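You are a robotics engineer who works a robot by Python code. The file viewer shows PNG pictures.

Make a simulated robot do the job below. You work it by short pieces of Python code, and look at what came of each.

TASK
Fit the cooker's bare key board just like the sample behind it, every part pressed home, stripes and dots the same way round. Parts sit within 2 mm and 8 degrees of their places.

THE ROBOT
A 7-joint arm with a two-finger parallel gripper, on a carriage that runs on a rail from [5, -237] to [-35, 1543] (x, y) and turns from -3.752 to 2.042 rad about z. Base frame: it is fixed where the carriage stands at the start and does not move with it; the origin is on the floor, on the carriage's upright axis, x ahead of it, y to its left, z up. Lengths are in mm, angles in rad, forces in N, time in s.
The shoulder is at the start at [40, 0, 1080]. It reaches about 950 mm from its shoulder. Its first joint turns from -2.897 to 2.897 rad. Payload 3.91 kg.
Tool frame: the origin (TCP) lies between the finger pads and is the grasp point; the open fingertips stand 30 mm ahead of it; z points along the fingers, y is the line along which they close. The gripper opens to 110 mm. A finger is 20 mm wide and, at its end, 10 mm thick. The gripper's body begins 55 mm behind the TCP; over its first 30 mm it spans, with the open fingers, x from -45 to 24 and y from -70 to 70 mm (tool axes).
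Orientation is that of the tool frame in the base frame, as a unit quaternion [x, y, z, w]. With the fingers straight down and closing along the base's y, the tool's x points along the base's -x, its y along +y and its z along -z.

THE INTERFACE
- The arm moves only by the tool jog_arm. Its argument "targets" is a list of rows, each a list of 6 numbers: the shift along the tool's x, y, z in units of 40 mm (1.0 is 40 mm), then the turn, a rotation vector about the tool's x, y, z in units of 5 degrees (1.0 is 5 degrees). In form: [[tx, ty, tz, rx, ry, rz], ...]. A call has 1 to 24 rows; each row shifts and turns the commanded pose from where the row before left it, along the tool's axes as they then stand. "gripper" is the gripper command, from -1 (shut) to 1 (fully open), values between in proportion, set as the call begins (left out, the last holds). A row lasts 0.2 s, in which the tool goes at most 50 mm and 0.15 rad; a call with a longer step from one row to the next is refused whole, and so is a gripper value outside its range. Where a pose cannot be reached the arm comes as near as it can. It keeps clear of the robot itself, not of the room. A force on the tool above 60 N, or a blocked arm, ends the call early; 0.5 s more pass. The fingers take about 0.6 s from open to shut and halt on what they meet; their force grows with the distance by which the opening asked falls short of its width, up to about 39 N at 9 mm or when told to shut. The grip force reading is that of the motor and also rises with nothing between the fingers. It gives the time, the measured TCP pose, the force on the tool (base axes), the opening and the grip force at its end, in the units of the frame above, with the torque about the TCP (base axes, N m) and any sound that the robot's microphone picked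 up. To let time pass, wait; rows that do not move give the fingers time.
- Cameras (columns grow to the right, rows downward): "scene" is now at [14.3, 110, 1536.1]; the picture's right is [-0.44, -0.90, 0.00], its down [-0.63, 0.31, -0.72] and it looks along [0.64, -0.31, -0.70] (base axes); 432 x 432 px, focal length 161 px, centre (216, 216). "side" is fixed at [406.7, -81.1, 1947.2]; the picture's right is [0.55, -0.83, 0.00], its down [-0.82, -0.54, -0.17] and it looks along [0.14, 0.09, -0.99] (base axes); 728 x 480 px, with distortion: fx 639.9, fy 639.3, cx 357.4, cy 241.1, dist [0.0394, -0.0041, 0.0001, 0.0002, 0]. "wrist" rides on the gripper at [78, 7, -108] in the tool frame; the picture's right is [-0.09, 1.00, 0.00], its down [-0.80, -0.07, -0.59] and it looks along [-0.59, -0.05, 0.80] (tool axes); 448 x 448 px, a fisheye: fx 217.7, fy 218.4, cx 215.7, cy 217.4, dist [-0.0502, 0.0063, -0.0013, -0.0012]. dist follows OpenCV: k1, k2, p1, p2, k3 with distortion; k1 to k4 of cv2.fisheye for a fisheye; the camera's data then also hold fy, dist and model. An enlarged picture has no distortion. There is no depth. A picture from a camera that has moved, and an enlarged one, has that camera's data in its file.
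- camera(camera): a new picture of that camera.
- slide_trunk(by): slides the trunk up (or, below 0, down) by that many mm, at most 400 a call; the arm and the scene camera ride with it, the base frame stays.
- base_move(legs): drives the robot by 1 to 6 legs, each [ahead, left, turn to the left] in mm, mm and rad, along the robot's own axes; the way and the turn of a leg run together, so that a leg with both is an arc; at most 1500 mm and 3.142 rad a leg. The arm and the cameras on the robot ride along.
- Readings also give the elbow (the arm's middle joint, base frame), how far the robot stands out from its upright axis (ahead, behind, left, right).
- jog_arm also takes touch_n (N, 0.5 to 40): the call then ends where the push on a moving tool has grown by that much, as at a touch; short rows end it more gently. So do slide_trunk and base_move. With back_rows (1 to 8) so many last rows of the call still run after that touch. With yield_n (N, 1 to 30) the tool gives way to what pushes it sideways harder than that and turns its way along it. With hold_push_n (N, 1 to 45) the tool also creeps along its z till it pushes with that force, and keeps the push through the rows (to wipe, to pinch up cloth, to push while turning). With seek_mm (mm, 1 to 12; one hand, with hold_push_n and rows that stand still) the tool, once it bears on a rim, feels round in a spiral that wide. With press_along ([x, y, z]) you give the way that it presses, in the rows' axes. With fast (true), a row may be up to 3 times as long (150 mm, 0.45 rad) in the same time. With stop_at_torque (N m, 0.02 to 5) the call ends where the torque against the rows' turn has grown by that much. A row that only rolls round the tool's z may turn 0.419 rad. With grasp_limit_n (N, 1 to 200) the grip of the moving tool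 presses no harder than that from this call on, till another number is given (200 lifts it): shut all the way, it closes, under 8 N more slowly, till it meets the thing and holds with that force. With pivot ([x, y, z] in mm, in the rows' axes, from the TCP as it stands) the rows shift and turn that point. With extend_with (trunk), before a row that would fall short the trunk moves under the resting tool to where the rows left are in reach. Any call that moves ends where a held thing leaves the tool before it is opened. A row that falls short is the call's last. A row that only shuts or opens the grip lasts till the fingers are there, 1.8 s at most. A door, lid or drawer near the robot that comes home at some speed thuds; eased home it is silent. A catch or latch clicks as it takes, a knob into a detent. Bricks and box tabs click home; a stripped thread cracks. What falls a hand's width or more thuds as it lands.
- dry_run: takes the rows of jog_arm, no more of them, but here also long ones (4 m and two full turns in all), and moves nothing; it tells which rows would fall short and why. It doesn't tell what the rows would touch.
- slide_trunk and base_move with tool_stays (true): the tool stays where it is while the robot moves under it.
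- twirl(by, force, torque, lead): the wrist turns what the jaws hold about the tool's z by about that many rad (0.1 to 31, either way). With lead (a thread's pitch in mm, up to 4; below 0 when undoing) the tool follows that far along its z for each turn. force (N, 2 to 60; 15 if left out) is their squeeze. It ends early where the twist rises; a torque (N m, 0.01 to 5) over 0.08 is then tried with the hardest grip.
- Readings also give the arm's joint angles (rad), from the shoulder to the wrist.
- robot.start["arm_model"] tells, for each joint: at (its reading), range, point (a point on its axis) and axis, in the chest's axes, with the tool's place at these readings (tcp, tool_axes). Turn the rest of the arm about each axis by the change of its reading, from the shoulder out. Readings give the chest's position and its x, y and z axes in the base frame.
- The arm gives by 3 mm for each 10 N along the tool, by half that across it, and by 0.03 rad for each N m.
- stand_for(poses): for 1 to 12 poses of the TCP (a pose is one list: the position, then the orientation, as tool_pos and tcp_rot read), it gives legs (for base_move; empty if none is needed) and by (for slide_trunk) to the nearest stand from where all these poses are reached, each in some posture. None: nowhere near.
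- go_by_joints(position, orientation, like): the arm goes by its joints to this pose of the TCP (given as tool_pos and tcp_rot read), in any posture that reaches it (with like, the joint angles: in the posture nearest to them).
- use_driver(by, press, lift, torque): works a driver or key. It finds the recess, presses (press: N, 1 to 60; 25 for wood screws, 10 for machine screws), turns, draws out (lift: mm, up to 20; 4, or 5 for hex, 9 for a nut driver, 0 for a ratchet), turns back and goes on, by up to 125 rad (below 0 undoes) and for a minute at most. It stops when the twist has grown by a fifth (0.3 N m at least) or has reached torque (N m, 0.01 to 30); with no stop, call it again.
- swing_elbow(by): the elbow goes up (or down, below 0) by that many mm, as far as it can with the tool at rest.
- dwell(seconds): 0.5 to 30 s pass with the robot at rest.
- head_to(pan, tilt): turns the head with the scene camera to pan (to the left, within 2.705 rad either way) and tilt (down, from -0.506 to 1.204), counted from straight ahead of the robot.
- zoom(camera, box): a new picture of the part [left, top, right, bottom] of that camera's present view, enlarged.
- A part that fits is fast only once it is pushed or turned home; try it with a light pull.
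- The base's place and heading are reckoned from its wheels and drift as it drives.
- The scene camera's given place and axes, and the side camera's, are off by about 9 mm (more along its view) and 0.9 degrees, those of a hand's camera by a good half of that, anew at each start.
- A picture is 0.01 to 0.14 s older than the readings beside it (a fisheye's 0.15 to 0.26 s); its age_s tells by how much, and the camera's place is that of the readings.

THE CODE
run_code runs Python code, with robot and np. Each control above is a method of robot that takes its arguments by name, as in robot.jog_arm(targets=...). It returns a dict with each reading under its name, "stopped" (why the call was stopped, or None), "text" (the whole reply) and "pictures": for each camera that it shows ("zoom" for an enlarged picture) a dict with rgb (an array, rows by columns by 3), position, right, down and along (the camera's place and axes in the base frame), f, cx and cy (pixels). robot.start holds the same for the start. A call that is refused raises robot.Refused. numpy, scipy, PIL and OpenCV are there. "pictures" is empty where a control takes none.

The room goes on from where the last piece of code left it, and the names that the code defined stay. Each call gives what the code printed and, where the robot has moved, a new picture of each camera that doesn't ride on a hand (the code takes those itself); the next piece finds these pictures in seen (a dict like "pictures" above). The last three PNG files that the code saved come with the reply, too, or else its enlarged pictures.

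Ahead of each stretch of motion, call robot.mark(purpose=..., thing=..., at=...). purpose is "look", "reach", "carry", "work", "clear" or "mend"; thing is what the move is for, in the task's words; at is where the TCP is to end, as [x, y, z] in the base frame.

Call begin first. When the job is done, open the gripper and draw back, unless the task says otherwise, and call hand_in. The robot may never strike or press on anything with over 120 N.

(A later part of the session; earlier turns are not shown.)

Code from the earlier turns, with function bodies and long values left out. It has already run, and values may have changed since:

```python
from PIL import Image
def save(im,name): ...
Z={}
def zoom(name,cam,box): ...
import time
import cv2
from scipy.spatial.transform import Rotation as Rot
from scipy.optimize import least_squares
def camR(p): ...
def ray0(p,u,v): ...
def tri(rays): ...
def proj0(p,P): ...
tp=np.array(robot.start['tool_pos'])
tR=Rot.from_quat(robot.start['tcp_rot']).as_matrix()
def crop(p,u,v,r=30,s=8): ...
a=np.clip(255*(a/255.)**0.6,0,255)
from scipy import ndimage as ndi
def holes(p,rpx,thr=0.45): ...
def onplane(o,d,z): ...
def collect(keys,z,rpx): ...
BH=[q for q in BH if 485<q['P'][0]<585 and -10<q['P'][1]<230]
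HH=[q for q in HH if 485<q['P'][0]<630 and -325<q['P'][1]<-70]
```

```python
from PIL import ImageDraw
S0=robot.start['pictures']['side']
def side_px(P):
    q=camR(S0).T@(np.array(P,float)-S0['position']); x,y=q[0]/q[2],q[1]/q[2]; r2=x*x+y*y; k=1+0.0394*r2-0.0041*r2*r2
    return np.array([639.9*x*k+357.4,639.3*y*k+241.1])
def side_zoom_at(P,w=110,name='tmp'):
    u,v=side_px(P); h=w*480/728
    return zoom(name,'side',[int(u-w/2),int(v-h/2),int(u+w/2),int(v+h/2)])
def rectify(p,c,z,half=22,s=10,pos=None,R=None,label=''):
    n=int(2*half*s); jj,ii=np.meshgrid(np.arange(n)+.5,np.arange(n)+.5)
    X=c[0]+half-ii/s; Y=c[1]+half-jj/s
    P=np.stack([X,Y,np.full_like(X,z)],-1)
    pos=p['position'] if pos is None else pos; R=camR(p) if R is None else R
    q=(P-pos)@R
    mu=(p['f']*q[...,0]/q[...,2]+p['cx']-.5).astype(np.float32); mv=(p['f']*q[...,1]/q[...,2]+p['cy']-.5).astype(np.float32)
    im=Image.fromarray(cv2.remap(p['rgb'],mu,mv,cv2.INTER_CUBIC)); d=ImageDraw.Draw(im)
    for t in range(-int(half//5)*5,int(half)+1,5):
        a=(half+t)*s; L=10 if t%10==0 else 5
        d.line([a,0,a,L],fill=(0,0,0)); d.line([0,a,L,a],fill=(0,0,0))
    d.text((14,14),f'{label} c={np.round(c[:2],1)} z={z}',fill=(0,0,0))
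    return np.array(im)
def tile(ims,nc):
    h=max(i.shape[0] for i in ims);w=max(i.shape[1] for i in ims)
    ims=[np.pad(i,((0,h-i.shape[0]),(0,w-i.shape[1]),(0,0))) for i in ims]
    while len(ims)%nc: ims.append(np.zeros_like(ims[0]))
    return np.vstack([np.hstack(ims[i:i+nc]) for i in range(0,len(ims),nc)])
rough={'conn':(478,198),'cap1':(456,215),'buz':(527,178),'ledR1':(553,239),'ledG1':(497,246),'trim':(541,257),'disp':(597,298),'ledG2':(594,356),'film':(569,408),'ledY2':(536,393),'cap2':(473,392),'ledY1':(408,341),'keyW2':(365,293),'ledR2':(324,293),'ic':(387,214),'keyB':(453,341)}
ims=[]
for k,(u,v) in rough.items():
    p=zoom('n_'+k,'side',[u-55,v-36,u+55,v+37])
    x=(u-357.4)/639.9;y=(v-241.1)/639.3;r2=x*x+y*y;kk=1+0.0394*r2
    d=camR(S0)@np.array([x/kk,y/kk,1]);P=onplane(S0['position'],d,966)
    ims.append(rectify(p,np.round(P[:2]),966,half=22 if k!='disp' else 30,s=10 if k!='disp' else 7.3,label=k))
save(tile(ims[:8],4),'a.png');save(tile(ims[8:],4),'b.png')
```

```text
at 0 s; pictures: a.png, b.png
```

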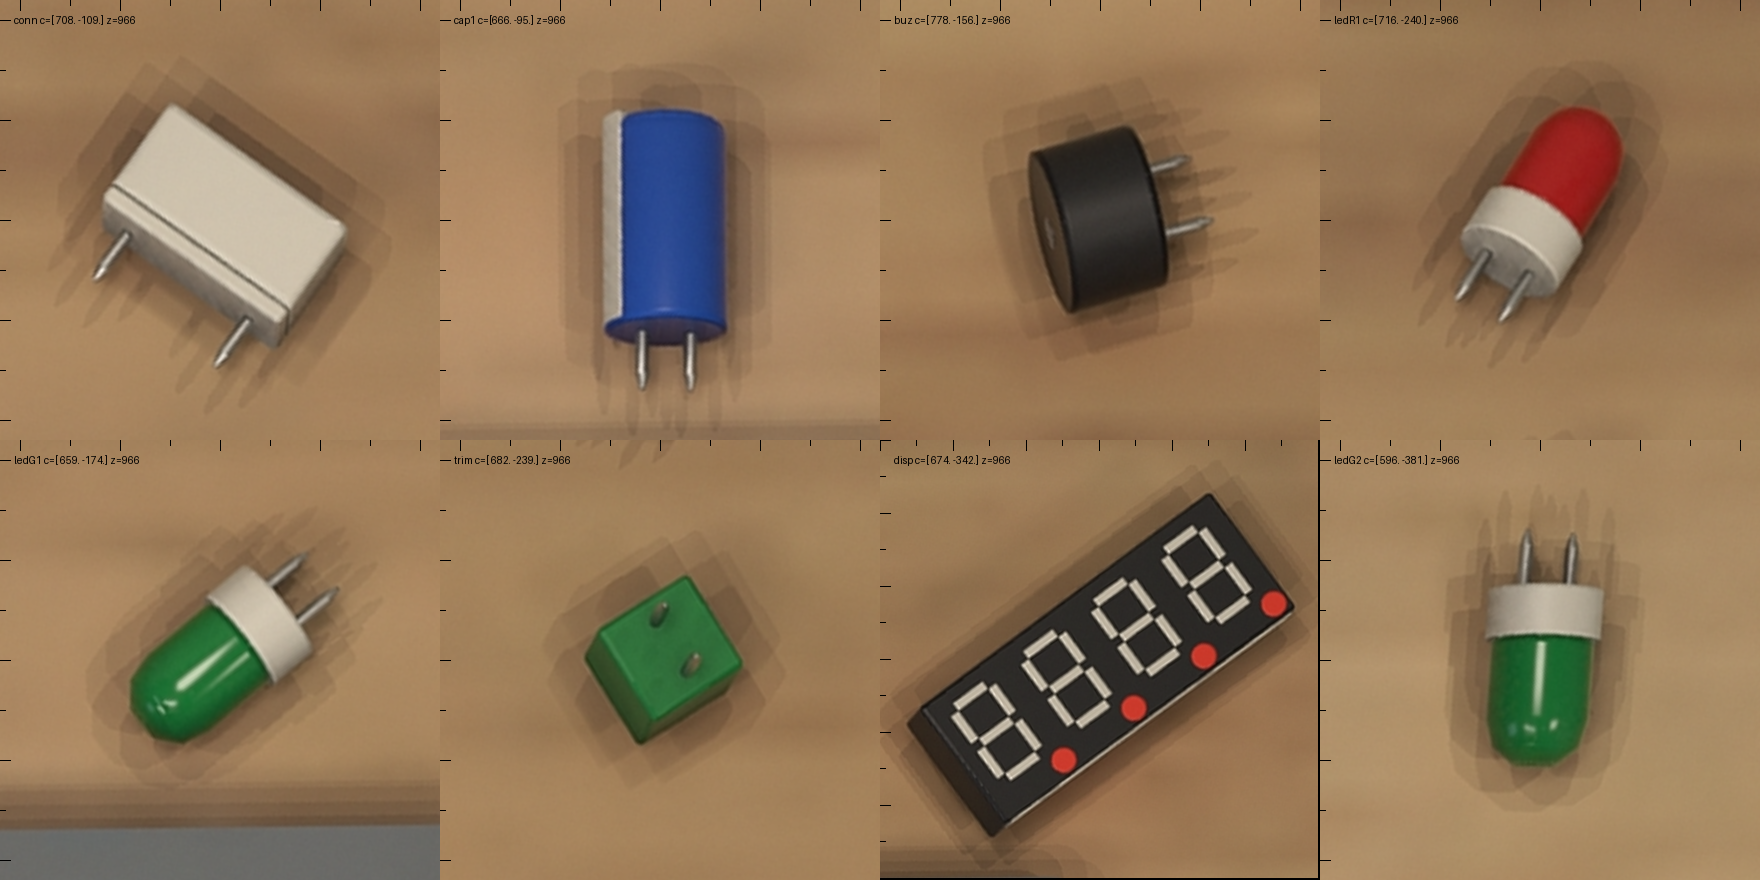

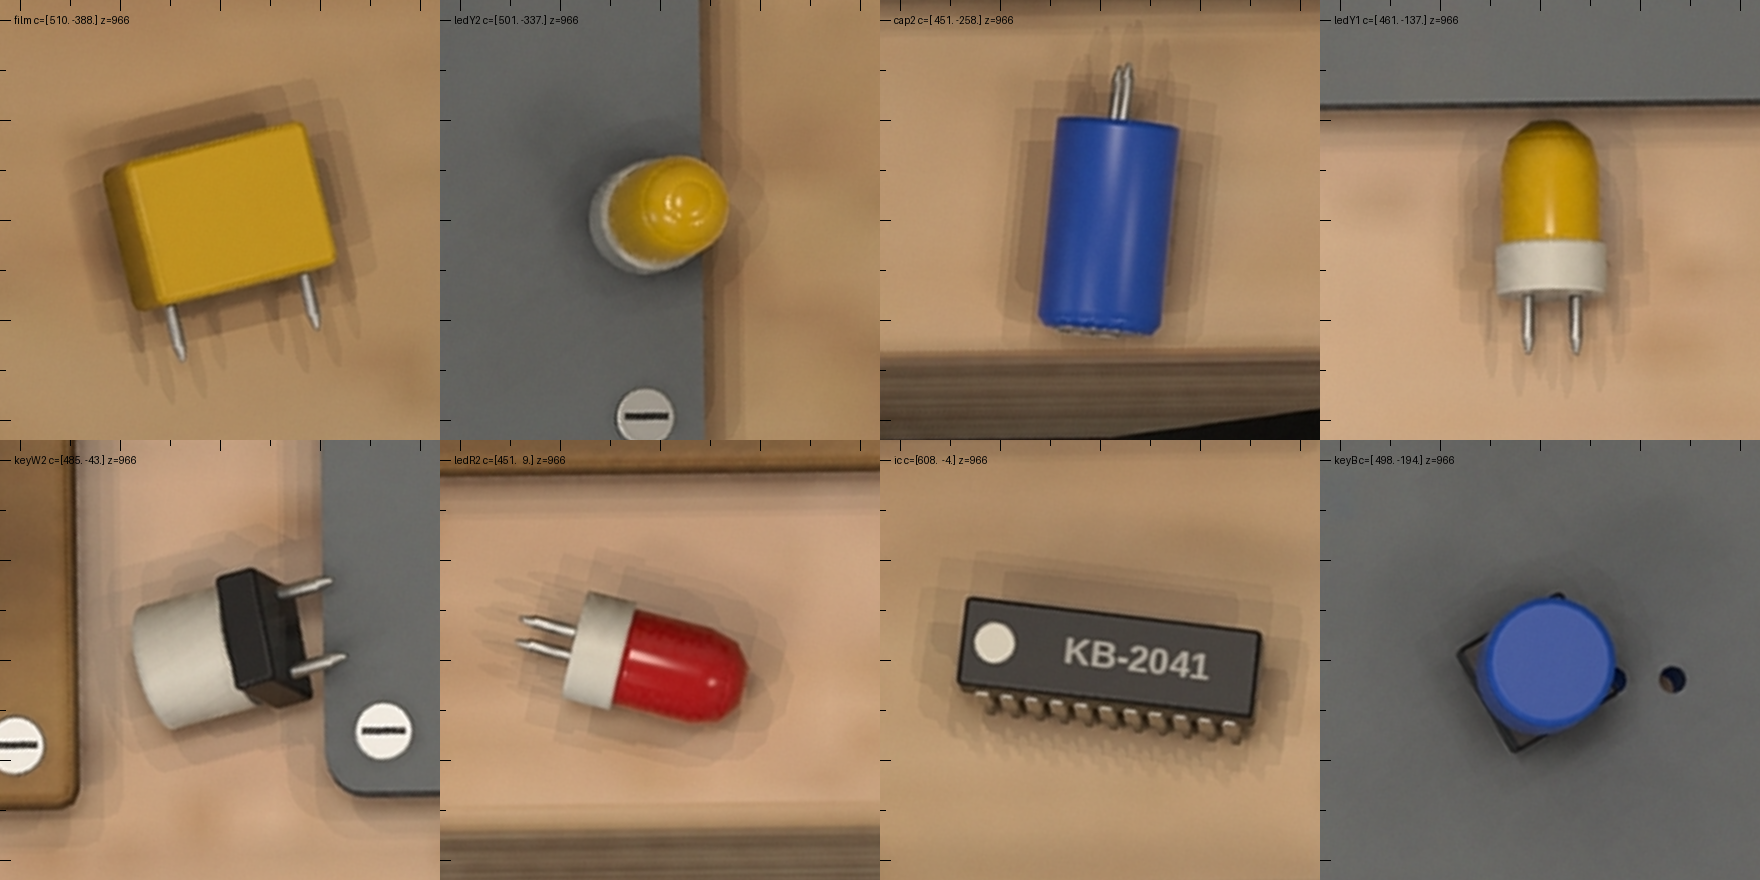

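```python
LAY={'kG':((-31,95),(4,0)),'kW1':((-31,57),(4,0)),'kB':((-31,19),(4,0)),'kW2':((-31,-19),(4,0)),'kY':((-31,-57),(4,0)),'kR':((-31,-95),(4,0)),
'lR1':((0,101),(0,2.5)),'lG1':((0,74),(0,2.5)),'lY1':((0,47),(0,2.5)),'lG2':((0,-47),(0,2.5)),'lR2':((0,-74),(0,2.5)),'lY2':((0,-101),(0,2.5)),
'conn':((30,100),(0,7.5)),'capA':((30,68),(2.5,0)),'capB':((30,39),(2.5,0)),'film':((30,-43),(0,7)),'buz':((30,-74),(0,3.8)),'trim':((30,-102),(0,3))}
BL=np.array([np.array(c)+s*np.array(d) for c,d in LAY.values() for s in (-1,1)],float)
def rz(a): return Rot.from_rotvec([0,0,a]).as_matrix()
def bw(b,L): 
    L=np.atleast_2d(L); L3=np.c_[L,np.zeros(len(L))] if L.shape[1]==2 else L
    return L3@rz(b[3]).T+b[:3]
b0=np.array([527.2,112.4,975,0.0118])
Pb=bw(b0,BL); obs_side=[]
for q in BH:
    i=np.argmin(np.linalg.norm(Pb-q['P'],axis=1)); obs_side.append((i,np.mean(q['n'],0)))
def res_s(x):
    R=camR(S0)@Rot.from_rotvec(x[3:6]).as_matrix(); o=S0['position']+x[:3]
    q=(Pb[[i for i,_ in obs_side]]-o)@R
    return np.r_[((q[:,:2]/q[:,2:]-np.array([n for _,n in obs_side]))*3840/0.15).ravel(),x[:3]/20,x[3:]/0.03]
s=least_squares(res_s,np.zeros(6),x_scale=[1,1,1,.001,.001,.001]);print(s.x[:3],np.degrees(s.x[3:]))
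R=camR(S0)@Rot.from_rotvec(s.x[3:6]).as_matrix(); o=S0['position']+s.x[:3]
for i,n in sorted(obs_side,key=lambda t:t[0]):
    P=onplane(o,R@np.r_[n,1],975); print(list(LAY)[i//2],BL[i],(rz(-b0[3])@(P-b0[:3]))[:2]-BL[i],end=' | ' if i%2==0 else '\n')
```

```text
[-2.19  3.69  0.9 ] [-0.02  0.25  0.  ]
kG [-35.  95.] [0.01 0.  ] | kG [-27.  95.] [-0.    0.01]
kW1 [-35.  57.] [-0.01  0.  ] | kW1 [-27.  57.] [ 0.01 -0.  ]
kB [-35.  19.] [-0.   -0.02] | kB [-27.  19.] [-0.01  0.02]
kW2 [-35. -19.] [-0.01 -0.01] | kW2 [-27. -19.] [0.01 0.01]
kY [-35. -57.] [-0.01 -0.01] | kY [-27. -57.] [-0.01 -0.01]
kR [-35. -95.] [0. 0.] | kR [-27. -95.] [ 0.01 -0.01]
lR1 [ 0.  98.5] [0.02 0.02] | lR1 [  0.  103.5] [ 0.01 -0.  ]
lG1 [ 0.  71.5] [-0.02 -0.01] | lG1 [ 0.  76.5] [ 0. -0.]
lY1 [ 0.  44.5] [-0.  0.] | lY1 [ 0.  49.5] [-0.01 -0.02]
lG2 [  0.  -49.5] [-0.  0.] | lG2 [  0.  -44.5] [-0.01 -0.01]
lR2 [  0.  -76.5] [-0.  0.] | lR2 [  0.  -71.5] [0.01 0.  ]
lY2 [   0.  -103.5] [0.01 0.  ] | lY2 [  0.  -98.5] [0.01 0.01]
conn [30.  92.5] [ 0.01 -0.  ] | conn [ 30.  107.5] [ 0.01 -0.01]
capA [27.5 68. ] [-0.   -0.01] | capA [32.5 68. ] [0.01 0.01]
capB [27.5 39. ] [-0.02  0.  ] | capB [32.5 39. ] [-0. -0.]
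film [ 30. -50.] [-0.  0.] | film [ 30. -36.] [-0.01 -0.  ]
buz [ 30.  -77.8] [0.01 0.01] | buz [ 30.  -70.2] [-0.  0.]
trim [  30. -105.] [ 0.01 -0.  ] | trim [ 30. -99.] [-0.01  0.01]
at 0 s; pictures: none, as the robot has not moved
```

```python
side_o,side_R=o.copy(),R.copy()
def rect_board(p,cL,half,s,b,pos,R,dz=0):
    n=int(2*half*s); jj,ii=np.meshgrid(np.arange(n)+.5,np.arange(n)+.5)
    L=np.stack([cL[0]+half-ii/s,cL[1]+half-jj/s,np.full(ii.shape,float(dz))],-1)
    P=L@rz(b[3]).T+b[:3]; q=(P-pos)@R
    mu=(p['f']*q[...,0]/q[...,2]+p['cx']-.5).astype(np.float32); mv=(p['f']*q[...,1]/q[...,2]+p['cy']-.5).astype(np.float32)
    return cv2.remap(p['rgb'],mu,mv,cv2.INTER_CUBIC)
im=rect_board(Z['b2'],(12,0),32,12,b0,side_o,side_R)
g=im[...,:2].mean(2); lab,n=ndi.label(ndi.binary_opening(g<90,iterations=3))
for i,sl in enumerate(ndi.find_objects(lab)):
    print('X',12+32-sl[0].stop/12,12+32-sl[0].start/12,'Y',32-sl[1].stop/12,32-sl[1].start/12)
save(im,'a.png')
for k,bx in {'wa':[140,170,200,230],'wb':[190,170,250,230],'wc':[235,168,295,228],'wd':[310,168,360,218],'we':[345,168,395,218],'wf':[200,195,260,255]}.items():
    zoom(k,'wrist',bx); print(k,Z[k]['f'])
save(tile([Z[k]['rgb'] for k in ('wa','wb','wc','wd','we','wf')],3),'b.png')
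```

```text
X 35.416666666666664 36.916666666666664 Y -13.25 13.25
X 27.0 28.5 Y -13.25 13.25
X 7.75 9.25 Y -7.25 7.25
X -7.25 -5.75 Y -7.25 7.25
wa 1495.3
wb 1581.9
wc 1476.7
wd 1248.3
we 911.8
wf 1585.5
at 0 s; pictures: a.png, b.png
```

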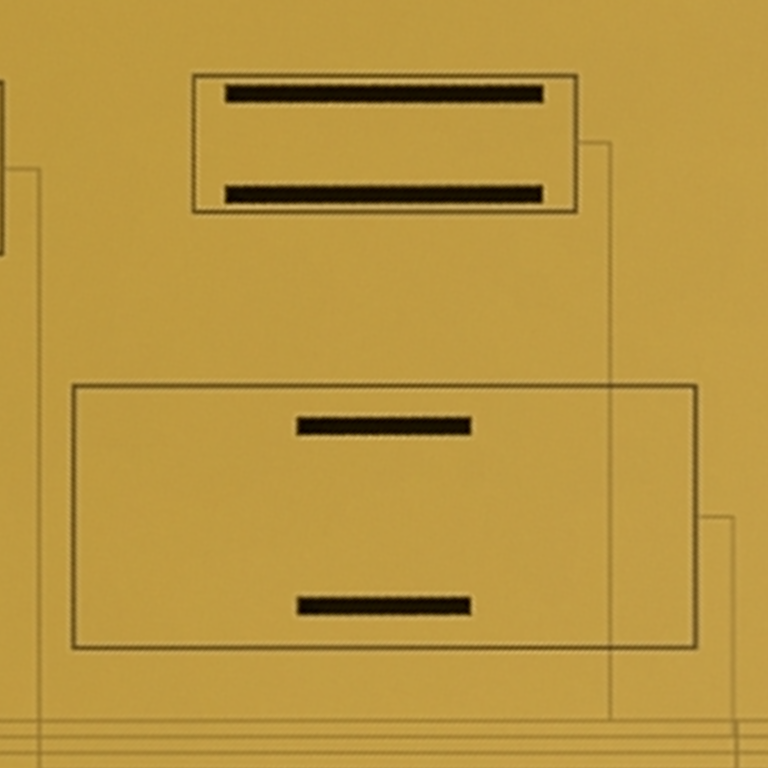

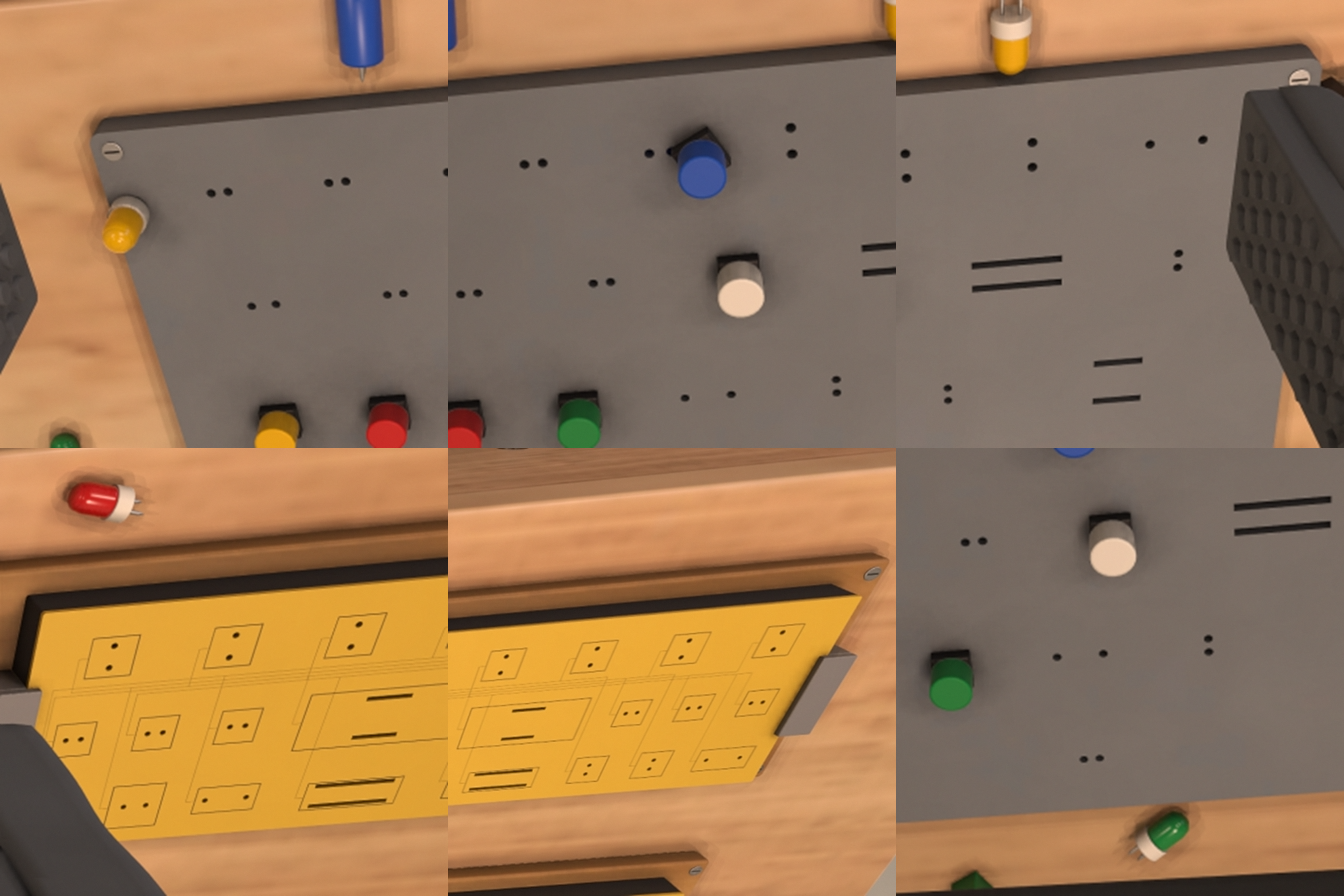

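```python
def nrm(p,u,v): return np.array([(u-p['cx'])/p['f'],(v-p['cy'])/p['f']])
HP0=np.array([q['P'][:2] for q in HH]); HSig=np.array([0.15 if q['A']>=74 else 0.8 for q in HH]); HN=np.array([np.mean(q['n'],0) for q in HH])
CAL=dict(side=np.zeros(6),mount=np.zeros(6),b=b0.copy(),hz=968.,H=HP0.copy())
FR=[]   # wrist frames
def world_pts(C=None):
    C=C or CAL
    return np.vstack([bw(C['b'],BL),np.c_[C['H'],np.full(len(C['H']),C['hz'])]])
def wpose(p,C=None,e=None):
    C=C or CAL; R=camR(p); m=C['mount']
    o=np.array(p['position'],float)+R@m[:3]; R=R@Rot.from_rotvec(m[3:]).as_matrix()
    if e is not None: o=o+e[:3]; R=Rot.from_rotvec(e[3:]).as_matrix()@R
    return o,R
def spose(C=None):
    C=C or CAL; return S0['position']+C['side'][:3],camR(S0)@Rot.from_rotvec(C['side'][3:]).as_matrix()
def pj(p,pose,P):
    q=(np.atleast_2d(P)-pose[0])@pose[1]; return np.c_[p['f']*q[:,0]/q[:,2]+p['cx'],p['f']*q[:,1]/q[:,2]+p['cy']]
def match(p,pose,W,maxshift=60,tol=3.,thr=0.4):
    uv=pj(p,pose,W); dep=((W-pose[0])@pose[1])[:,2]; h,w=p['rgb'].shape[:2]
    vis=np.where((dep>0)&(uv[:,0]>-maxshift)&(uv[:,0]<w+maxshift)&(uv[:,1]>-maxshift)&(uv[:,1]<h+maxshift))[0]
    if len(vis)==0: return []
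    rad=np.where(vis<len(BL),0.92,1.2)*p['f']/dep[vis]
    D=np.vstack([holes(p,r,thr) for r in {round(float(np.percentile(rad,q)*.85),1) for q in (15,50,85)}])
    if len(D)==0: return []
    keep=[]
    for d in D:
        if all(np.linalg.norm(d[:2]-k[:2])>1.5 for k in keep): keep.append(d)
    D=np.array(keep)[:,:2]
    best=(0,None)
    for i in vis:
        for d in D:
            sft=d-uv[i]
            if np.linalg.norm(sft)>maxshift: continue
            dd=np.linalg.norm(uv[vis][:,None]+sft-D[None],axis=2).min(1); sc=np.exp(-(dd/tol)**2).sum()-0.002*np.linalg.norm(sft)
            if sc>best[0]: best=(sc,sft)
    if best[1] is None: return []
    out=[]
    for i in vis:
        dd=np.linalg.norm(uv[i]+best[1]-D,axis=1); j=dd.argmin()
        if dd[j]<tol*1.5: out.append((int(i),nrm(p,*D[j]),p['f']))
    return out
def ba(sp=0.4,sr=0.0015,verbose=True):
    nH=len(HP0)
    def unpack(x): return dict(side=x[:6],mount=x[6:12],b=x[12:16],hz=x[16],H=x[17:17+2*nH].reshape(-1,2)),x[17+2*nH:].reshape(-1,6)
    si=[i for i,_ in obs_side]+list(range(len(BL),len(BL)+nH)); sn=np.vstack([[n for _,n in obs_side],HN]); ss=np.r_[np.full(len(obs_side),0.08),HSig]
    for F in FR:
        F['i']=np.array([o[0] for o in F['obs']]);F['n']=np.array([o[1] for o in F['obs']]);F['f']=np.array([o[2] for o in F['obs']])
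    def res(x,parts=False):
        C,E=unpack(x); W=world_pts(C); o,R=spose(C); q=(W[si]-o)@R
        r=[((q[:,:2]/q[:,2:]-sn)*3840/ss[:,None]).ravel(),C['side'][:3]/np.array([7,7,10]),C['side'][3:]/0.012,C['mount'][:3]/4,C['mount'][3:]/0.007]
        rs=[]
        for F,e in zip(FR,E):
            o,R=wpose(F['p'],C,e); q=(W[F['i']]-o)@R
            rr=(q[:,:2]/q[:,2:]-F['n'])*F['f'][:,None]; rs.append(rr); r+= [(rr/0.25).ravel(),e[:3]/sp,e[3:]/sr]
        r.append(extra_res(C))
        return rs if parts else np.concatenate(r)
    x0=np.r_[CAL['side'],CAL['mount'],CAL['b'],CAL['hz'],CAL['H'].ravel(),np.concatenate([F.get('e',np.zeros(6)) for F in FR])]
    xs=np.r_[[1,1,1,.002,.002,.002]*2,1,1,1,.002,1,np.ones(2*nH),[1,1,1,.002,.002,.002]*len(FR)]
    s=least_squares(res,x0,x_scale=xs,loss='soft_l1',f_scale=2.5)
    C,E=unpack(s.x); CAL.update({k:np.copy(v) for k,v in C.items()}); CAL['hz']=float(C['hz'])
    sd=np.sqrt(np.diag(np.linalg.inv(s.jac.T@s.jac)))
    for F,e,rr in zip(FR,E,res(s.x,True)):
        F['e']=e.copy()
        if verbose: print(F['name'],len(rr),'rms px %.2f max %.2f'%(np.sqrt((rr**2).mean()),abs(rr).max()),'e',e[:3],np.degrees(e[3:]))
    print('side',C['side'][:3],np.degrees(C['side'][3:]),'sd',sd[:3]);print('mount',C['mount'][:3],np.degrees(C['mount'][3:]),'sd',sd[6:9],np.degrees(sd[9:12]))
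    print('board',C['b'][:3],np.degrees(C['b'][3]),'sd',sd[12:15],'holder z',C['hz'])
# finger corners seen in the wrist picture (tool frame)
CT=np.array([78.,7,-108]); CR=tR.T@camR(Z['wfL'])
FC=[(nrm(Z['wfL2'],259,108),(10,-54.95,30)),(nrm(Z['wfL2'],304,242),(-10,-54.95,30)),(nrm(Z['wfR2'],124,133.5),(10,54.95,30)),(nrm(Z['wfR2'],107.5,277),(-10,54.95,30))]
def camtool(C=None):
    C=C or CAL; m=C['mount']; return CT+CR@m[:3],CR@Rot.from_rotvec(m[3:]).as_matrix()
def extra_res(C):
    o,R=camtool(C); q=(np.array([c[1] for c in FC])-o)@R
    return ((q[:,:2]/q[:,2:]-np.array([c[0] for c in FC]))*1320/6).ravel()
obs=[]
for k in ('wa','wb','wc','wd','we','wf'):
    m=match(Z[k],wpose(Z[k]),world_pts()); print(k,len(m)); obs+=m
FR.append(dict(name='start',p={k:v for k,v in Z['wa'].items() if k!='rgb'},obs=obs))
ba(); print(extra_res(CAL)*6, camtool()[0])
```

```text
wa 8
wb 9
wc 2
wd 14
we 19
wf 8
start 60 rms px 0.15 max 0.46 e [-0.01 -0.02  0.  ] [-0.01  0.02 -0.01]
side [ 2.87  4.85 -3.05] [-0.02  0.17 -0.4 ] sd [1.13 0.77 1.02]
mount [ 4.55 -0.6  -2.98] [ 0.44 -0.11 -0.31] sd [0.62 0.47 1.02] [0.09 0.18 0.23]
board [530.76 114.62 971.11] 1.0852882296834374 sd [1.74 0.97 1.02] holder z 956.9133191226249
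[-0.95 -0.71  2.03  4.51  0.67 -3.51 -0.08  0.19] [  79.85   11.72 -110.05]
at 0 s; pictures: none, as the robot has not moved
```

```python
def ray(p,u,v,pose):
    d=pose[1]@np.r_[nrm(p,u,v),1]; return pose[0],d/np.linalg.norm(d)
def sray(k,u,v): return ray(Z[k],u,v,spose())
def wray(k,u,v,e=None): return ray(Z[k],u,v,wpose(Z[k],e=e))
T={'wkey':[sray('h2',586.5,278),wray('wf',217.5,109.5)],
'bkey':[sray('h2',530,428.5),wray('wb',254.5,177.5)],
'gkey':[sray('p5',402,121.5),wray('wf',55.5,246)],
'hs_fr':[sray('p6',330,344),wray('wa',112,152)],
'hs_fl':[sray('h2',38.5,197),wray('wc',403.5,78)],
'bs_fl':[sray('b1',19,352),wray('we',424.5,126)],
'bs_fr':[sray('b3',424,452),wray('wfR2',294,109)],
'ledR2pin':[sray('p4',46,71),wray('wd',143,55)],
'cap2pin':[sray('h4',240,353),wray('wa',363,81)],
}
for k,v in T.items(): P,e=tri(v); print(k,P,np.round(e,2))
print(spose()[0])
zoom('sc3','scene',[128,185,200,257]);zoom('sc4','scene',[185,185,257,257])
a=tile([cv2.resize(Z[k]['rgb'],None,fx=2,fy=2,interpolation=cv2.INTER_CUBIC) for k in('sc3','sc4')],2);save(a,'a.png')
```

```text
wkey [ 541.92 -183.61  971.61] [0.11 0.11]
bkey [ 502.21 -191.86  972.54] [0.01 0.01]
gkey [ 586.94 -233.76  971.4 ] [0.16 0.16]
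hs_fr [ 488.23 -335.36  957.78] [0. 0.]
hs_fl [483.03 -57.18 956.43] [0.04 0.04]
bs_fl [476.22 247.55 957.78] [0.02 0.02]
bs_fr [481.24 -20.38 957.29] [0.02 0.02]
ledR2pin [457.39  25.95 953.03] [0.31 0.31]
cap2pin [ 472.67 -260.19  956.41] [0.09 0.09]
[ 409.57  -76.25 1944.15]
at 0 s; pictures: a.png
```

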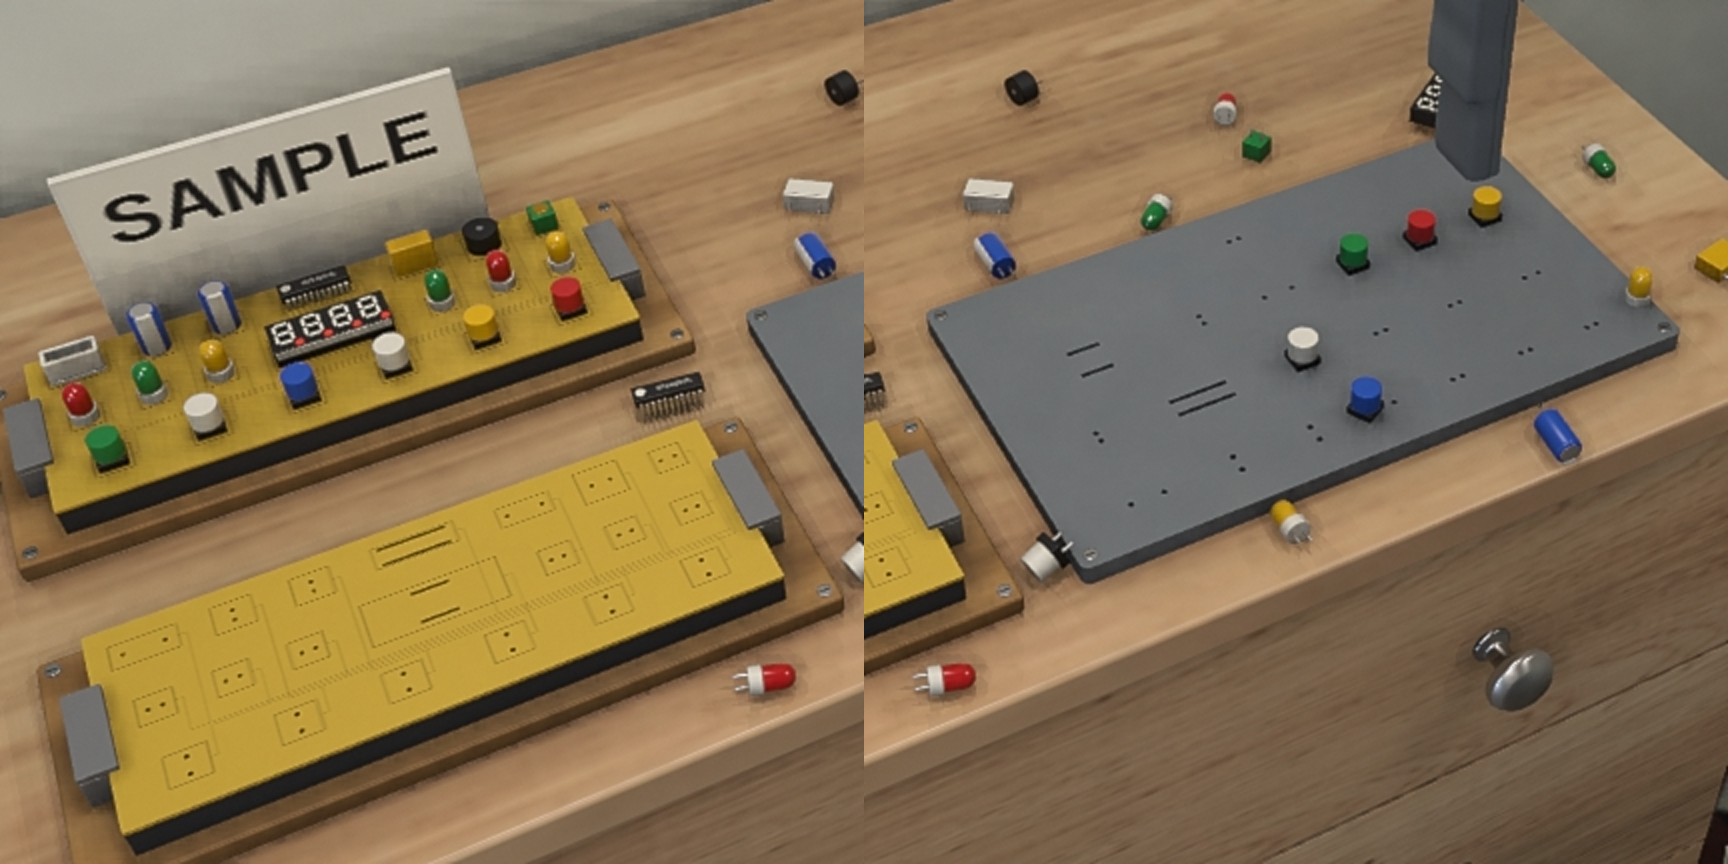

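```python
def sraw(u,v):
    n=cv2.undistortPoints(np.array([[[u,v]]],float),np.array([[639.9,0,357.4],[0,639.3,241.1],[0,0,1]]),np.array([0.0394,-0.0041,0.0001,0.0002,0]))[0,0]
    o,R=spose(); d=R@np.r_[n,1]; return o,d/np.linalg.norm(d)
DZ=949.
for k,uv in dict(fl=(136,185),br=(711,216),fr=(571,466)).items(): print(k,onplane(*sraw(*uv),DZ))
def scray(k,u,v): return ray0(Z[k],u,v)
print('sign',tri([sraw(326,55),scray('sc3',25,91)]),tri([sraw(419,110),scray('sc3',225,36)]))
print('ref',tri([sray('b1',19,352),scray('sc3',49,447/1)])[0],tri([sray('b3',631,131),scray('sc3',365,214)]))
for k,(u,v) in rough.items(): print(k,onplane(*sraw(u,v),DZ+6)[:2],end='; ')
# ---- arm model
AM=robot.start['arm_model']; AP=np.array(AM['point']);AA=np.array(AM['axis']);AA/=np.linalg.norm(AA,axis=1)[:,None];Q0=np.array(AM['at']);QR=np.array(AM['range'])
def fk(q,chest=(0,0,1080.),pts=False):
    R=np.eye(3);t=np.zeros(3);P=[]
    for a,p,d in zip(AA,AP,np.array(q)-Q0):
        P.append(R@p+t+chest); Ri=Rot.from_rotvec(a*d).as_matrix(); t=t+R@(p-Ri@p); R=R@Ri
    out=(R@np.array(AM['tcp'])+t+chest,R@np.array(AM['tool_axes']).T)
    return (*out,np.array(P)) if pts else out
def ik(p,R,q0,chest=(0,0,1080.),w=0.02):
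    def r(q):
        a,B=fk(q,chest); return np.r_[(a-p)/1.,Rot.from_matrix(B@R.T).as_rotvec()*300,w*(q-q0)*10]
    s=least_squares(r,np.clip(q0,QR[:,0]+1e-3,QR[:,1]-1e-3),bounds=(QR[:,0],QR[:,1])); e=r(s.x)
    return s.x,np.linalg.norm(e[:3]),np.linalg.norm(e[3:6])/300
# ---- paths
ST=dict(robot.start); CMD=[np.array(ST['tool_pos'],float),Rot.from_quat(ST['tcp_rot']).as_matrix()]; GW=[110.]
def meas(r=None):
    r=r or ST; return np.array(r['tool_pos'],float),Rot.from_quat(r['tcp_rot']).as_matrix()
def rv(A,B): return Rot.from_matrix(A.T@B).as_rotvec()
def mix(a,b,t): return a[0]+(b[0]-a[0])*t, a[1]@Rot.from_rotvec(rv(a[1],b[1])*t).as_matrix()
def dense(wps,blend=30,start=None):
    W=[tuple(start or CMD)]+[(np.array(p,float),R) for p,R in wps]; out=[W[0]]; cur=W[0]
    def ln(a,b): return max(np.linalg.norm(a[0]-b[0]),np.linalg.norm(rv(a[1],b[1]))*100,1e-6)
    for i in range(1,len(W)):
        if i<len(W)-1:
            a=mix(W[i],W[i-1],min(.5,blend/ln(W[i],W[i-1]))); b=mix(W[i],W[i+1],min(.5,blend/ln(W[i],W[i+1])))
            out+=[mix(cur,a,t) for t in np.linspace(0,1,21)[1:]]
            out+=[mix(mix(a,W[i],t),mix(W[i],b,t),t) for t in np.linspace(0,1,21)[1:]]; cur=b
        else: out+=[mix(cur,W[i],t) for t in np.linspace(0,1,21)[1:]]
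    return out
def path(wps,v=42,w=0.135,blend=30,start=None,v0=8,v1=5,acc=12):
    D=dense(wps,blend,start)
    ds=np.array([max(np.linalg.norm(a[0]-b[0]),np.linalg.norm(rv(a[1],b[1]))*v/w,1e-9) for a,b in zip(D[:-1],D[1:])])
    s=np.r_[0,np.cumsum(ds)]; sf=np.linspace(0,s[-1],600); sm=(sf[1:]+sf[:-1])/2
    sp=np.minimum(v,np.minimum(np.sqrt(v0**2+2*acc*sm),np.sqrt(v1**2+2*acc*(s[-1]-sm))))
    t=np.r_[0,np.cumsum(np.diff(sf)/sp)]; n=max(1,int(np.ceil(t[-1])))
    out=[]
    for x in np.interp(np.linspace(0,t[-1],n+1)[1:],t,sf):
        i=min(np.searchsorted(s,x,side='right')-1,len(ds)-1); out.append(mix(D[i],D[i+1],min(1,(x-s[i])/ds[i])))
    return out
def torows(poses,start=None):
    p,R=start or CMD; rows=[]
    for q,Q in poses:
        rows.append([float(x) for x in np.r_[R.T@(q-p)/40,np.degrees(rv(R,Q))/5]]); p,R=q,Q
    return rows
LOG=[]
def report(r):
    p,R=meas(r)
    print('t %.1f'%r['clock'],'pos',p,'d_cmd',p-CMD[0],np.degrees(Rot.from_matrix(R@CMD[1].T).as_rotvec()),'F',r['ft_force'],'w',r['gripper_width'],r['finger_force'],'q',np.round(r['joint angles'],2),'chest',r['chest position'],'STOP '+str(r['stopped']) if r['stopped'] else '')
    known=('clock','tool_pos','tcp_rot','ft_force','torque','gripper_width','finger_force','joint angles','elbow','trunk travel','robot x','stands out','chest','head pan')
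    ex=[l for l in r['text'].split('\n') if not l.startswith(known)]
    if ex: print('   ',' | '.join(ex))
def run(poses,width=None,**kw):
    rows=torows(poses)
    for i in range(0,len(rows),24):
        a=dict(kw)
        if width is not None: a['gripper']=float(np.clip(width/55-1,-1,1)); GW[0]=width
        r=robot.jog_arm(targets=rows[i:i+24],**a); ST.clear(); ST.update(r)
        CMD[:]=poses[min(i+24,len(rows))-1]; report(r); LOG.append((tuple(CMD),{k:v for k,v in r.items() if k!='pictures'}))
        if r['stopped']: CMD[:]=meas(r); break
    return r
def dry(poses):
    k=int(np.ceil(len(poses)/24)); P=poses[::-1][::k][::-1]
    r=robot.dry_run(targets=torows(P)); print('dry:',r['text'][:600]); return r
def toolR(yaw,tilt=0.):
    # yaw (deg): 0 has the camera toward -X; tilt>0 leans the hand toward its camera side
    return rz(np.radians(yaw))@np.diag([-1.,1,-1])@Rot.from_rotvec([0,-np.radians(tilt),0]).as_matrix()
def tcp_for(tip,R,local=(0,0,30)): return np.array(tip,float)-R@np.array(local,float)
print('\n',toolR(0,30))
R1=toolR(1.0); P1=path([(tcp_for([541.9,-183.6,995],R1)+[-25,0,40],R1),(tcp_for([541.9,-183.6,995],R1),R1)])
print(len(P1)); r=dry(P1); print(r.keys())
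```

```text
fl [431.68 357.82 949.  ]
br [ 895.85 -424.95  949.  ]
fr [ 448.09 -435.14  949.  ]
sign (array([ 749.65,  205.71, 1039.91]), [np.float64(2.0206443203848723), np.float64(2.0206443203848377)]) (array([ 754.88,   41.54, 1039.74]), [np.float64(1.15962212479734), np.float64(1.1596221247973573)])
ref [477.6  254.14 937.45] (array([583.25, -16.56, 949.05]), [np.float64(1.4934501471309818), np.float64(1.4934501471309354)])
conn [ 715.88 -105.98]; cap1 [673.22 -91.81]; buz [ 786.85 -153.25]; ledR1 [ 725.07 -238.2 ]; ledG1 [ 666.96 -171.54]; trim [ 690.23 -237.4 ]; disp [ 683.23 -341.33]; ledG2 [ 604.55 -381.58]; film [ 517.53 -389.05]; ledY2 [ 508.75 -337.29]; cap2 [ 457.19 -258.34]; ledY1 [ 466.18 -136.1 ]; keyW2 [490.62 -40.95]; ledR2 [455.34  11.71]; ic [613.93  -0.49]; keyB [ 504.45 -193.05]; 
 [[-0.87  0.    0.5 ]
 [ 0.    1.    0.  ]
 [-0.5   0.   -0.87]]
9
dry: every row is in reach
dict_keys(['stopped', 'text', 'every row is in reach', 'pictures'])
at 0 s; pictures: scene, side
```

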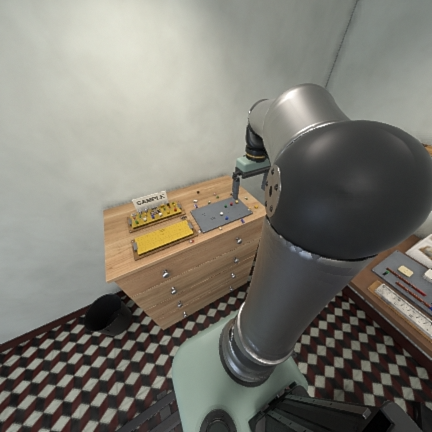

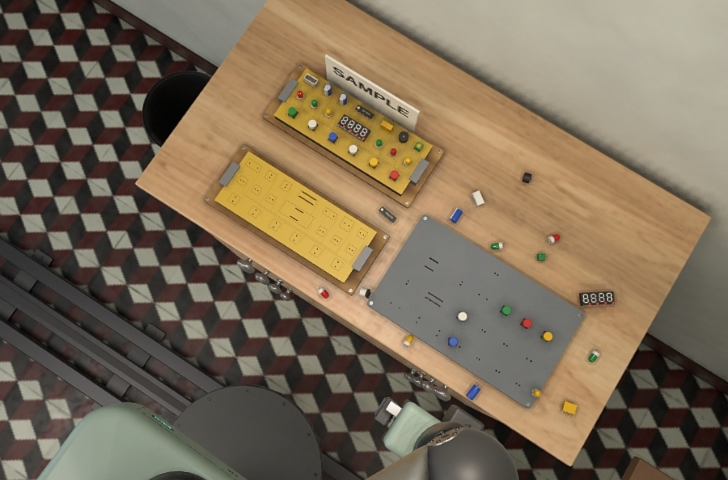

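```python
robot.mark(purpose='reach',thing='white key in the holder',at=[541.9,-183.6,992.])
r=run(P1,width=26)
def wshot():
    w=robot.camera(camera='wrist')['pictures']['wrist']; return w
w=wshot(); p,R=meas()
print('cam in tool(meas)',R.T@(w['position']-p),np.degrees(rv(CR,R.T@camR(w))),'cam in tool(cmd)',CMD[1].T@(w['position']-CMD[0]))
z=zoom('t','wrist',[180,160,260,240])
save(np.hstack([cv2.resize(w['rgb'],(896,896),interpolation=cv2.INTER_CUBIC),cv2.resize(z['rgb'],(896,896),interpolation=cv2.INTER_CUBIC)]),'a.png')
```

```text
t 2.2 pos [ 543.6 -183.3 1024. ] d_cmd [ 1.7  0.3 -1. ] [-0.11 -0.12  0.03] F [1.2, -0.1, -0.1] w 25.7 0.0 q [ 0.46  0.5   0.16  1.66 -0.09  0.99 -0.3 ] chest [0.3, 1.2, 1080.6] 
    joints allow a turn about the tool's z of: [4.189, -3.491]
cam in tool(meas) [  80.88    6.44 -109.17] [-0.01 -0.06  0.06] cam in tool(cmd) [  79.39    6.89 -108.  ]
at 2 s; pictures: scene, side, a.png
```

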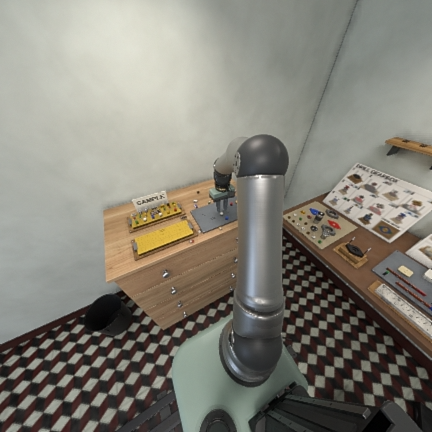

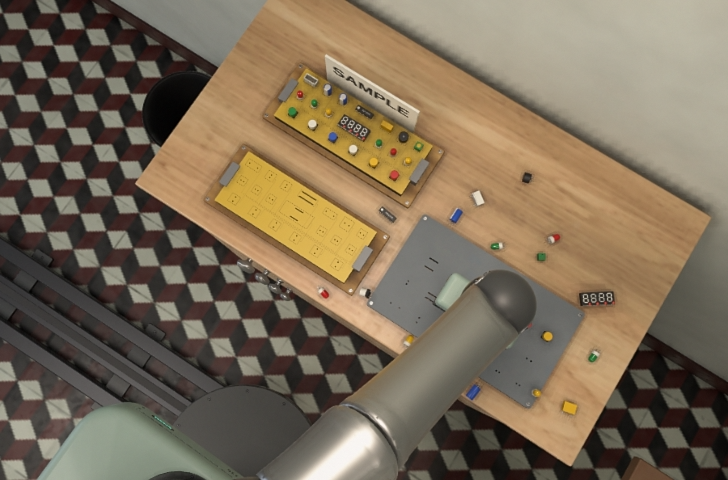

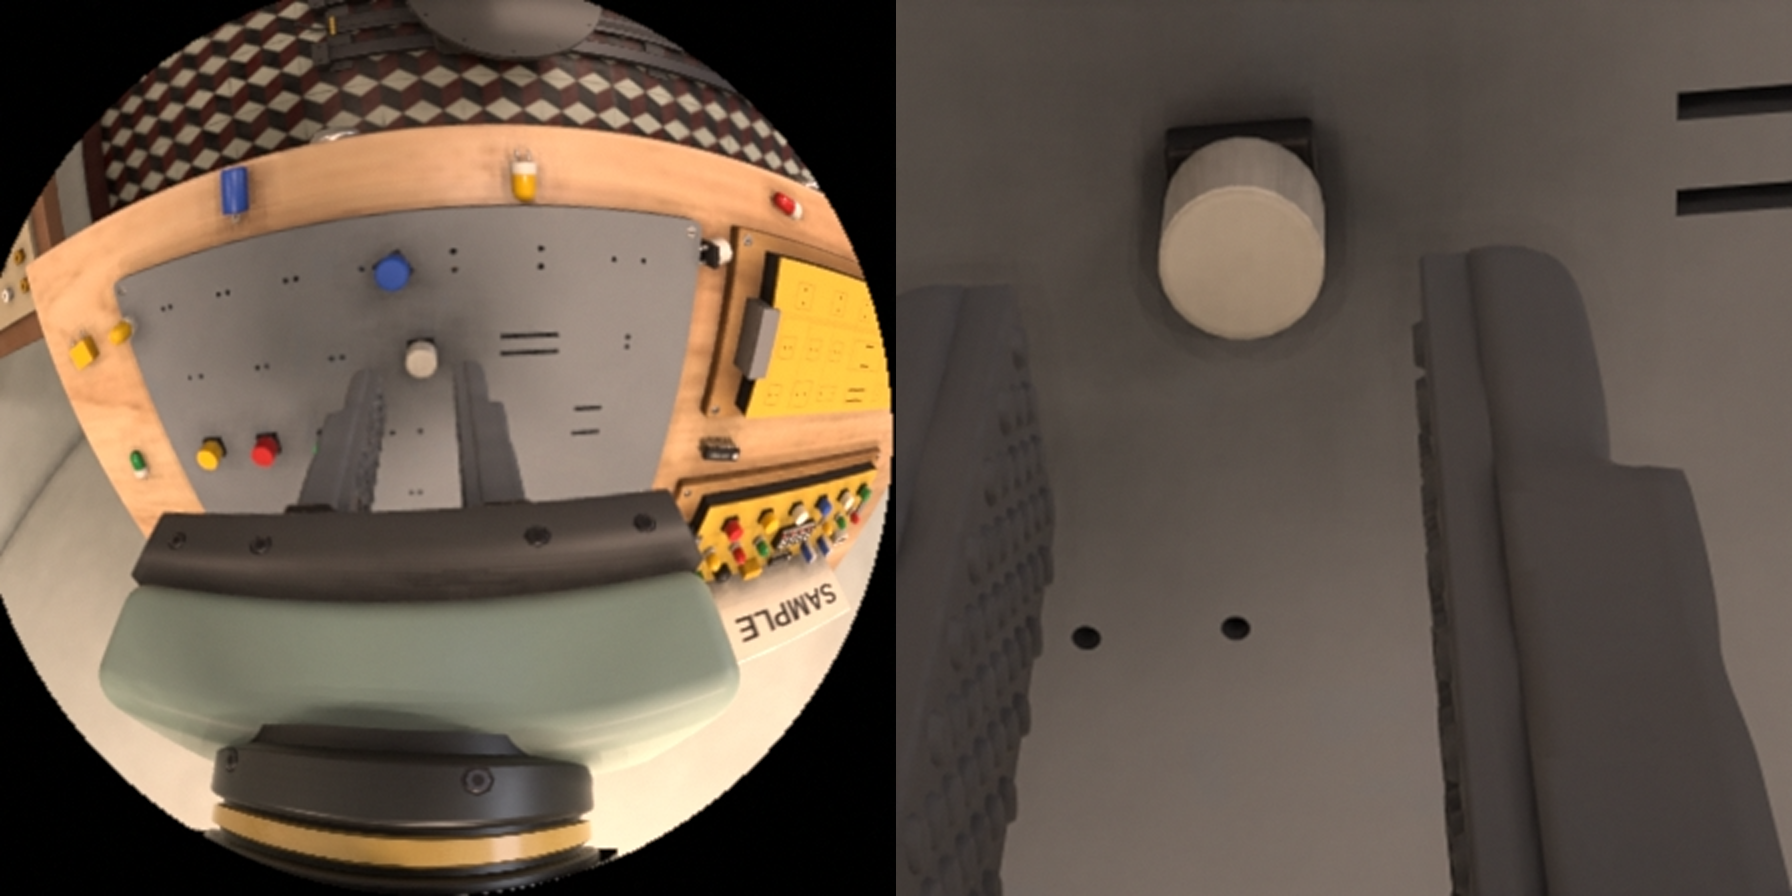

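```python
def fish(pose,P):
    q=(np.atleast_2d(P)-pose[0])@pose[1]; r=np.hypot(q[:,0],q[:,1]); th=np.arctan2(r,q[:,2])
    td=th*(1-0.0502*th**2+0.0063*th**4-0.0013*th**6-0.0012*th**8)
    return np.c_[217.7*td*q[:,0]/r+215.7,218.4*td*q[:,1]/r+217.4],th
def meta(p): return {k:v for k,v in p.items() if k!='rgb'}
def wz(u,v,s=74):
    u=int(np.clip(u-s/2,0,448-s)); v=int(np.clip(v-s/2,0,448-s))
    return robot.zoom(camera='wrist',box=[u,v,u+s,v+s])['pictures']['zoom']
def rect_pl(p,pose,z,x0,x1,y0,y1,s):
    X,Y=np.meshgrid(np.arange(x0,x1,1/s)+.5/s,np.arange(y0,y1,1/s)+.5/s)
    q=(np.stack([X,Y,np.full_like(X,z)],-1)-pose[0])@pose[1]
    mu=(p['f']*q[...,0]/q[...,2]+p['cx']-.5).astype(np.float32); mv=(p['f']*q[...,1]/q[...,2]+p['cy']-.5).astype(np.float32)
    return cv2.remap(p['rgb'],mu,mv,cv2.INTER_CUBIC,borderValue=(0,0,0))
def cam2tool(pose,C=None):
    o,R=camtool(C); Rt=pose[1]@R.T; return pose[0]-Rt@o,Rt
def tool2cam(T,C=None):
    o,R=camtool(C); return T[0]+T[1]@o,T[1]@R
def pnp(obs,p,sp=1.0,sr=0.003):
    W=world_pts()[[o[0] for o in obs]]; n=np.array([o[1] for o in obs]); f=np.array([o[2] for o in obs])
    def res(e):
        o,R=wpose(p,e=e); q=(W-o)@R; return np.r_[((q[:,:2]/q[:,2:]-n)*f[:,None]/0.25).ravel(),e[:3]/sp,e[3:]/sr]
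    s=least_squares(res,np.zeros(6),x_scale=[1,1,1,.003,.003,.003],loss='soft_l1',f_scale=2.)
    return s.x,res(s.x)[:-6].reshape(-1,2)*0.25,np.linalg.inv(s.jac.T@s.jac)
USED=set(); LOC={}
def locate(name,add=True,thmax=1.12,verbose=True):
    w=wshot(); pose=wpose(w); W=world_pts(); uv,th=fish(pose,W)
    dist=np.linalg.norm(W-pose[0],axis=1)
    cand=[i for i in range(len(W)) if th[i]<thmax and uv[i,1]<262 and dist[i]<430 and i not in USED]
    left=set(cand); zs=[]
    while left:
        best=max(((sum(1 for j in left if abs(uv[j]-uv[i]-d).max()<24),tuple(uv[i]+d)) for i in left for d in [np.array(a) for a in((0,0),(20,20),(-20,20),(20,-20),(-20,-20))]))
        c=np.array(best[1]); got=[j for j in left if abs(uv[j]-c).max()<24]; c=(uv[got].min(0)+uv[got].max(0))/2
        left-=set(got); zs.append((wz(*c,64),got))
    det=[]
    for z,got in zs:
        for isb in (True,False):
            g=[j for j in got if (j<len(BL))==isb]
            if not g: continue
            lo=W[g].min(0)-7; hi=W[g].max(0)+7; s=6; zz=W[g[0],2]
            im=rect_pl(z,pose,zz,lo[0],hi[0],lo[1],hi[1],s)
            for u,v,A in holes({'rgb':im},(0.92 if isb else 1.25)*s,0.38):
                P=np.array([lo[0]+u/s,lo[1]+v/s,zz]); q=(P-pose[0])@pose[1]
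                A0=np.pi*((0.92 if isb else 1.25)*s)**2
                if 0.6<A/A0<1.7: det.append((q[:2]/q[2],z['f'],g,zz))
    def assoc(pose,tol,sft=np.zeros(3)):
        out={}
        for n,f,g,zz in det:
            P=onplane(pose[0]+sft,pose[1]@np.r_[n,1],zz); d=np.linalg.norm(W[g]-P,axis=1); j=d.argmin()
            if d[j]<tol and (g[j] not in out or d[j]<out[g[j]][0]): out[g[j]]=(d[j],(g[j],n,f))
        return [v[1] for v in out.values()],sum(1-(v[0]/tol)**2 for v in out.values())
    gs=np.arange(-3,3.1,1.); best=max((assoc(pose,1.3,np.array([a,b,c]))[1]-.02*(a*a+b*b+c*c),a,b,c) for a in gs for b in gs for c in (-2,-1,0,1,2))
    obs=assoc(pose,1.3,np.array(best[1:]))[0]
    if len(obs)<4: print('few holes',len(obs)); e=np.zeros(6); rr=np.zeros((1,2)); cov=np.eye(6)
    else:
        for tol in (0.7,0.35):
            e,rr,cov=pnp(obs,w); obs=assoc(wpose(w,e=e),tol)[0]
        e,rr,cov=pnp(obs,w); obs=[o for o,x in zip(obs,rr) if np.linalg.norm(x)<1.0]; e,rr,cov=pnp(obs,w)
    pose=wpose(w,e=e); T=cam2tool(pose)
    LOC.update(w=w,pose=pose,T=T,e=e,cmd=tuple(CMD))
    if add and len(obs)>=8: FR.append(dict(name=name,p=meta(w),obs=obs,e=e,cmd=tuple(CMD),meas=meas(),q=ST['joint angles'],chest=ST['chest position']))
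    if verbose: print(name,'holes',len(obs),'rms %.2f'%np.sqrt((rr**2).mean()),'e',e[:3],np.degrees(e[3:]),'sd',np.sqrt(np.diag(cov))[:3],'| true-cmd',T[0]-CMD[0],np.degrees(Rot.from_matrix(T[1]@CMD[1].T).as_rotvec()))
    return T
t0=time.time(); T=locate('overW1'); print(time.time()-t0)
ba(sp=0.7,sr=0.002); T=locate('x',add=False)
```

```text
overW1 holes 25 rms 0.17 e [ 0.17  0.17 -0.63] [0.04 0.19 0.09] sd [0.08 0.06 0.05] | true-cmd [-1.34 -0.07 -0.72] [-0.08  0.07  0.03]
11.720187664031982
start 60 rms px 0.15 max 0.46 e [-0.08 -0.07  0.3 ] [-0.03 -0.05 -0.05]
overW1 25 rms px 0.07 max 0.17 e [ 0.05  0.02 -0.29] [0.01 0.1  0.04]
side [ 3.12  4.61 -2.63] [-0.02  0.17 -0.36] sd [1.07 0.82 1.06]
mount [ 4.5  -0.4  -2.96] [ 0.5  -0.1  -0.31] sd [0.55 0.46 1.02] [0.09 0.15 0.18]
board [531.1  114.32 971.54] 1.0404645505611454 sd [1.41 0.71 1.06] holder z 957.4369250178368
x holes 25 rms 0.15 e [ 0.05 -0.02 -0.3 ] [0.02 0.1  0.05] sd [0.08 0.06 0.05] | true-cmd [-1.3  -0.36 -0.27] [-0.11 -0.02 -0.01]
at 2 s; pictures: 085_zoom.png, 086_zoom.png, 087_zoom.png
```

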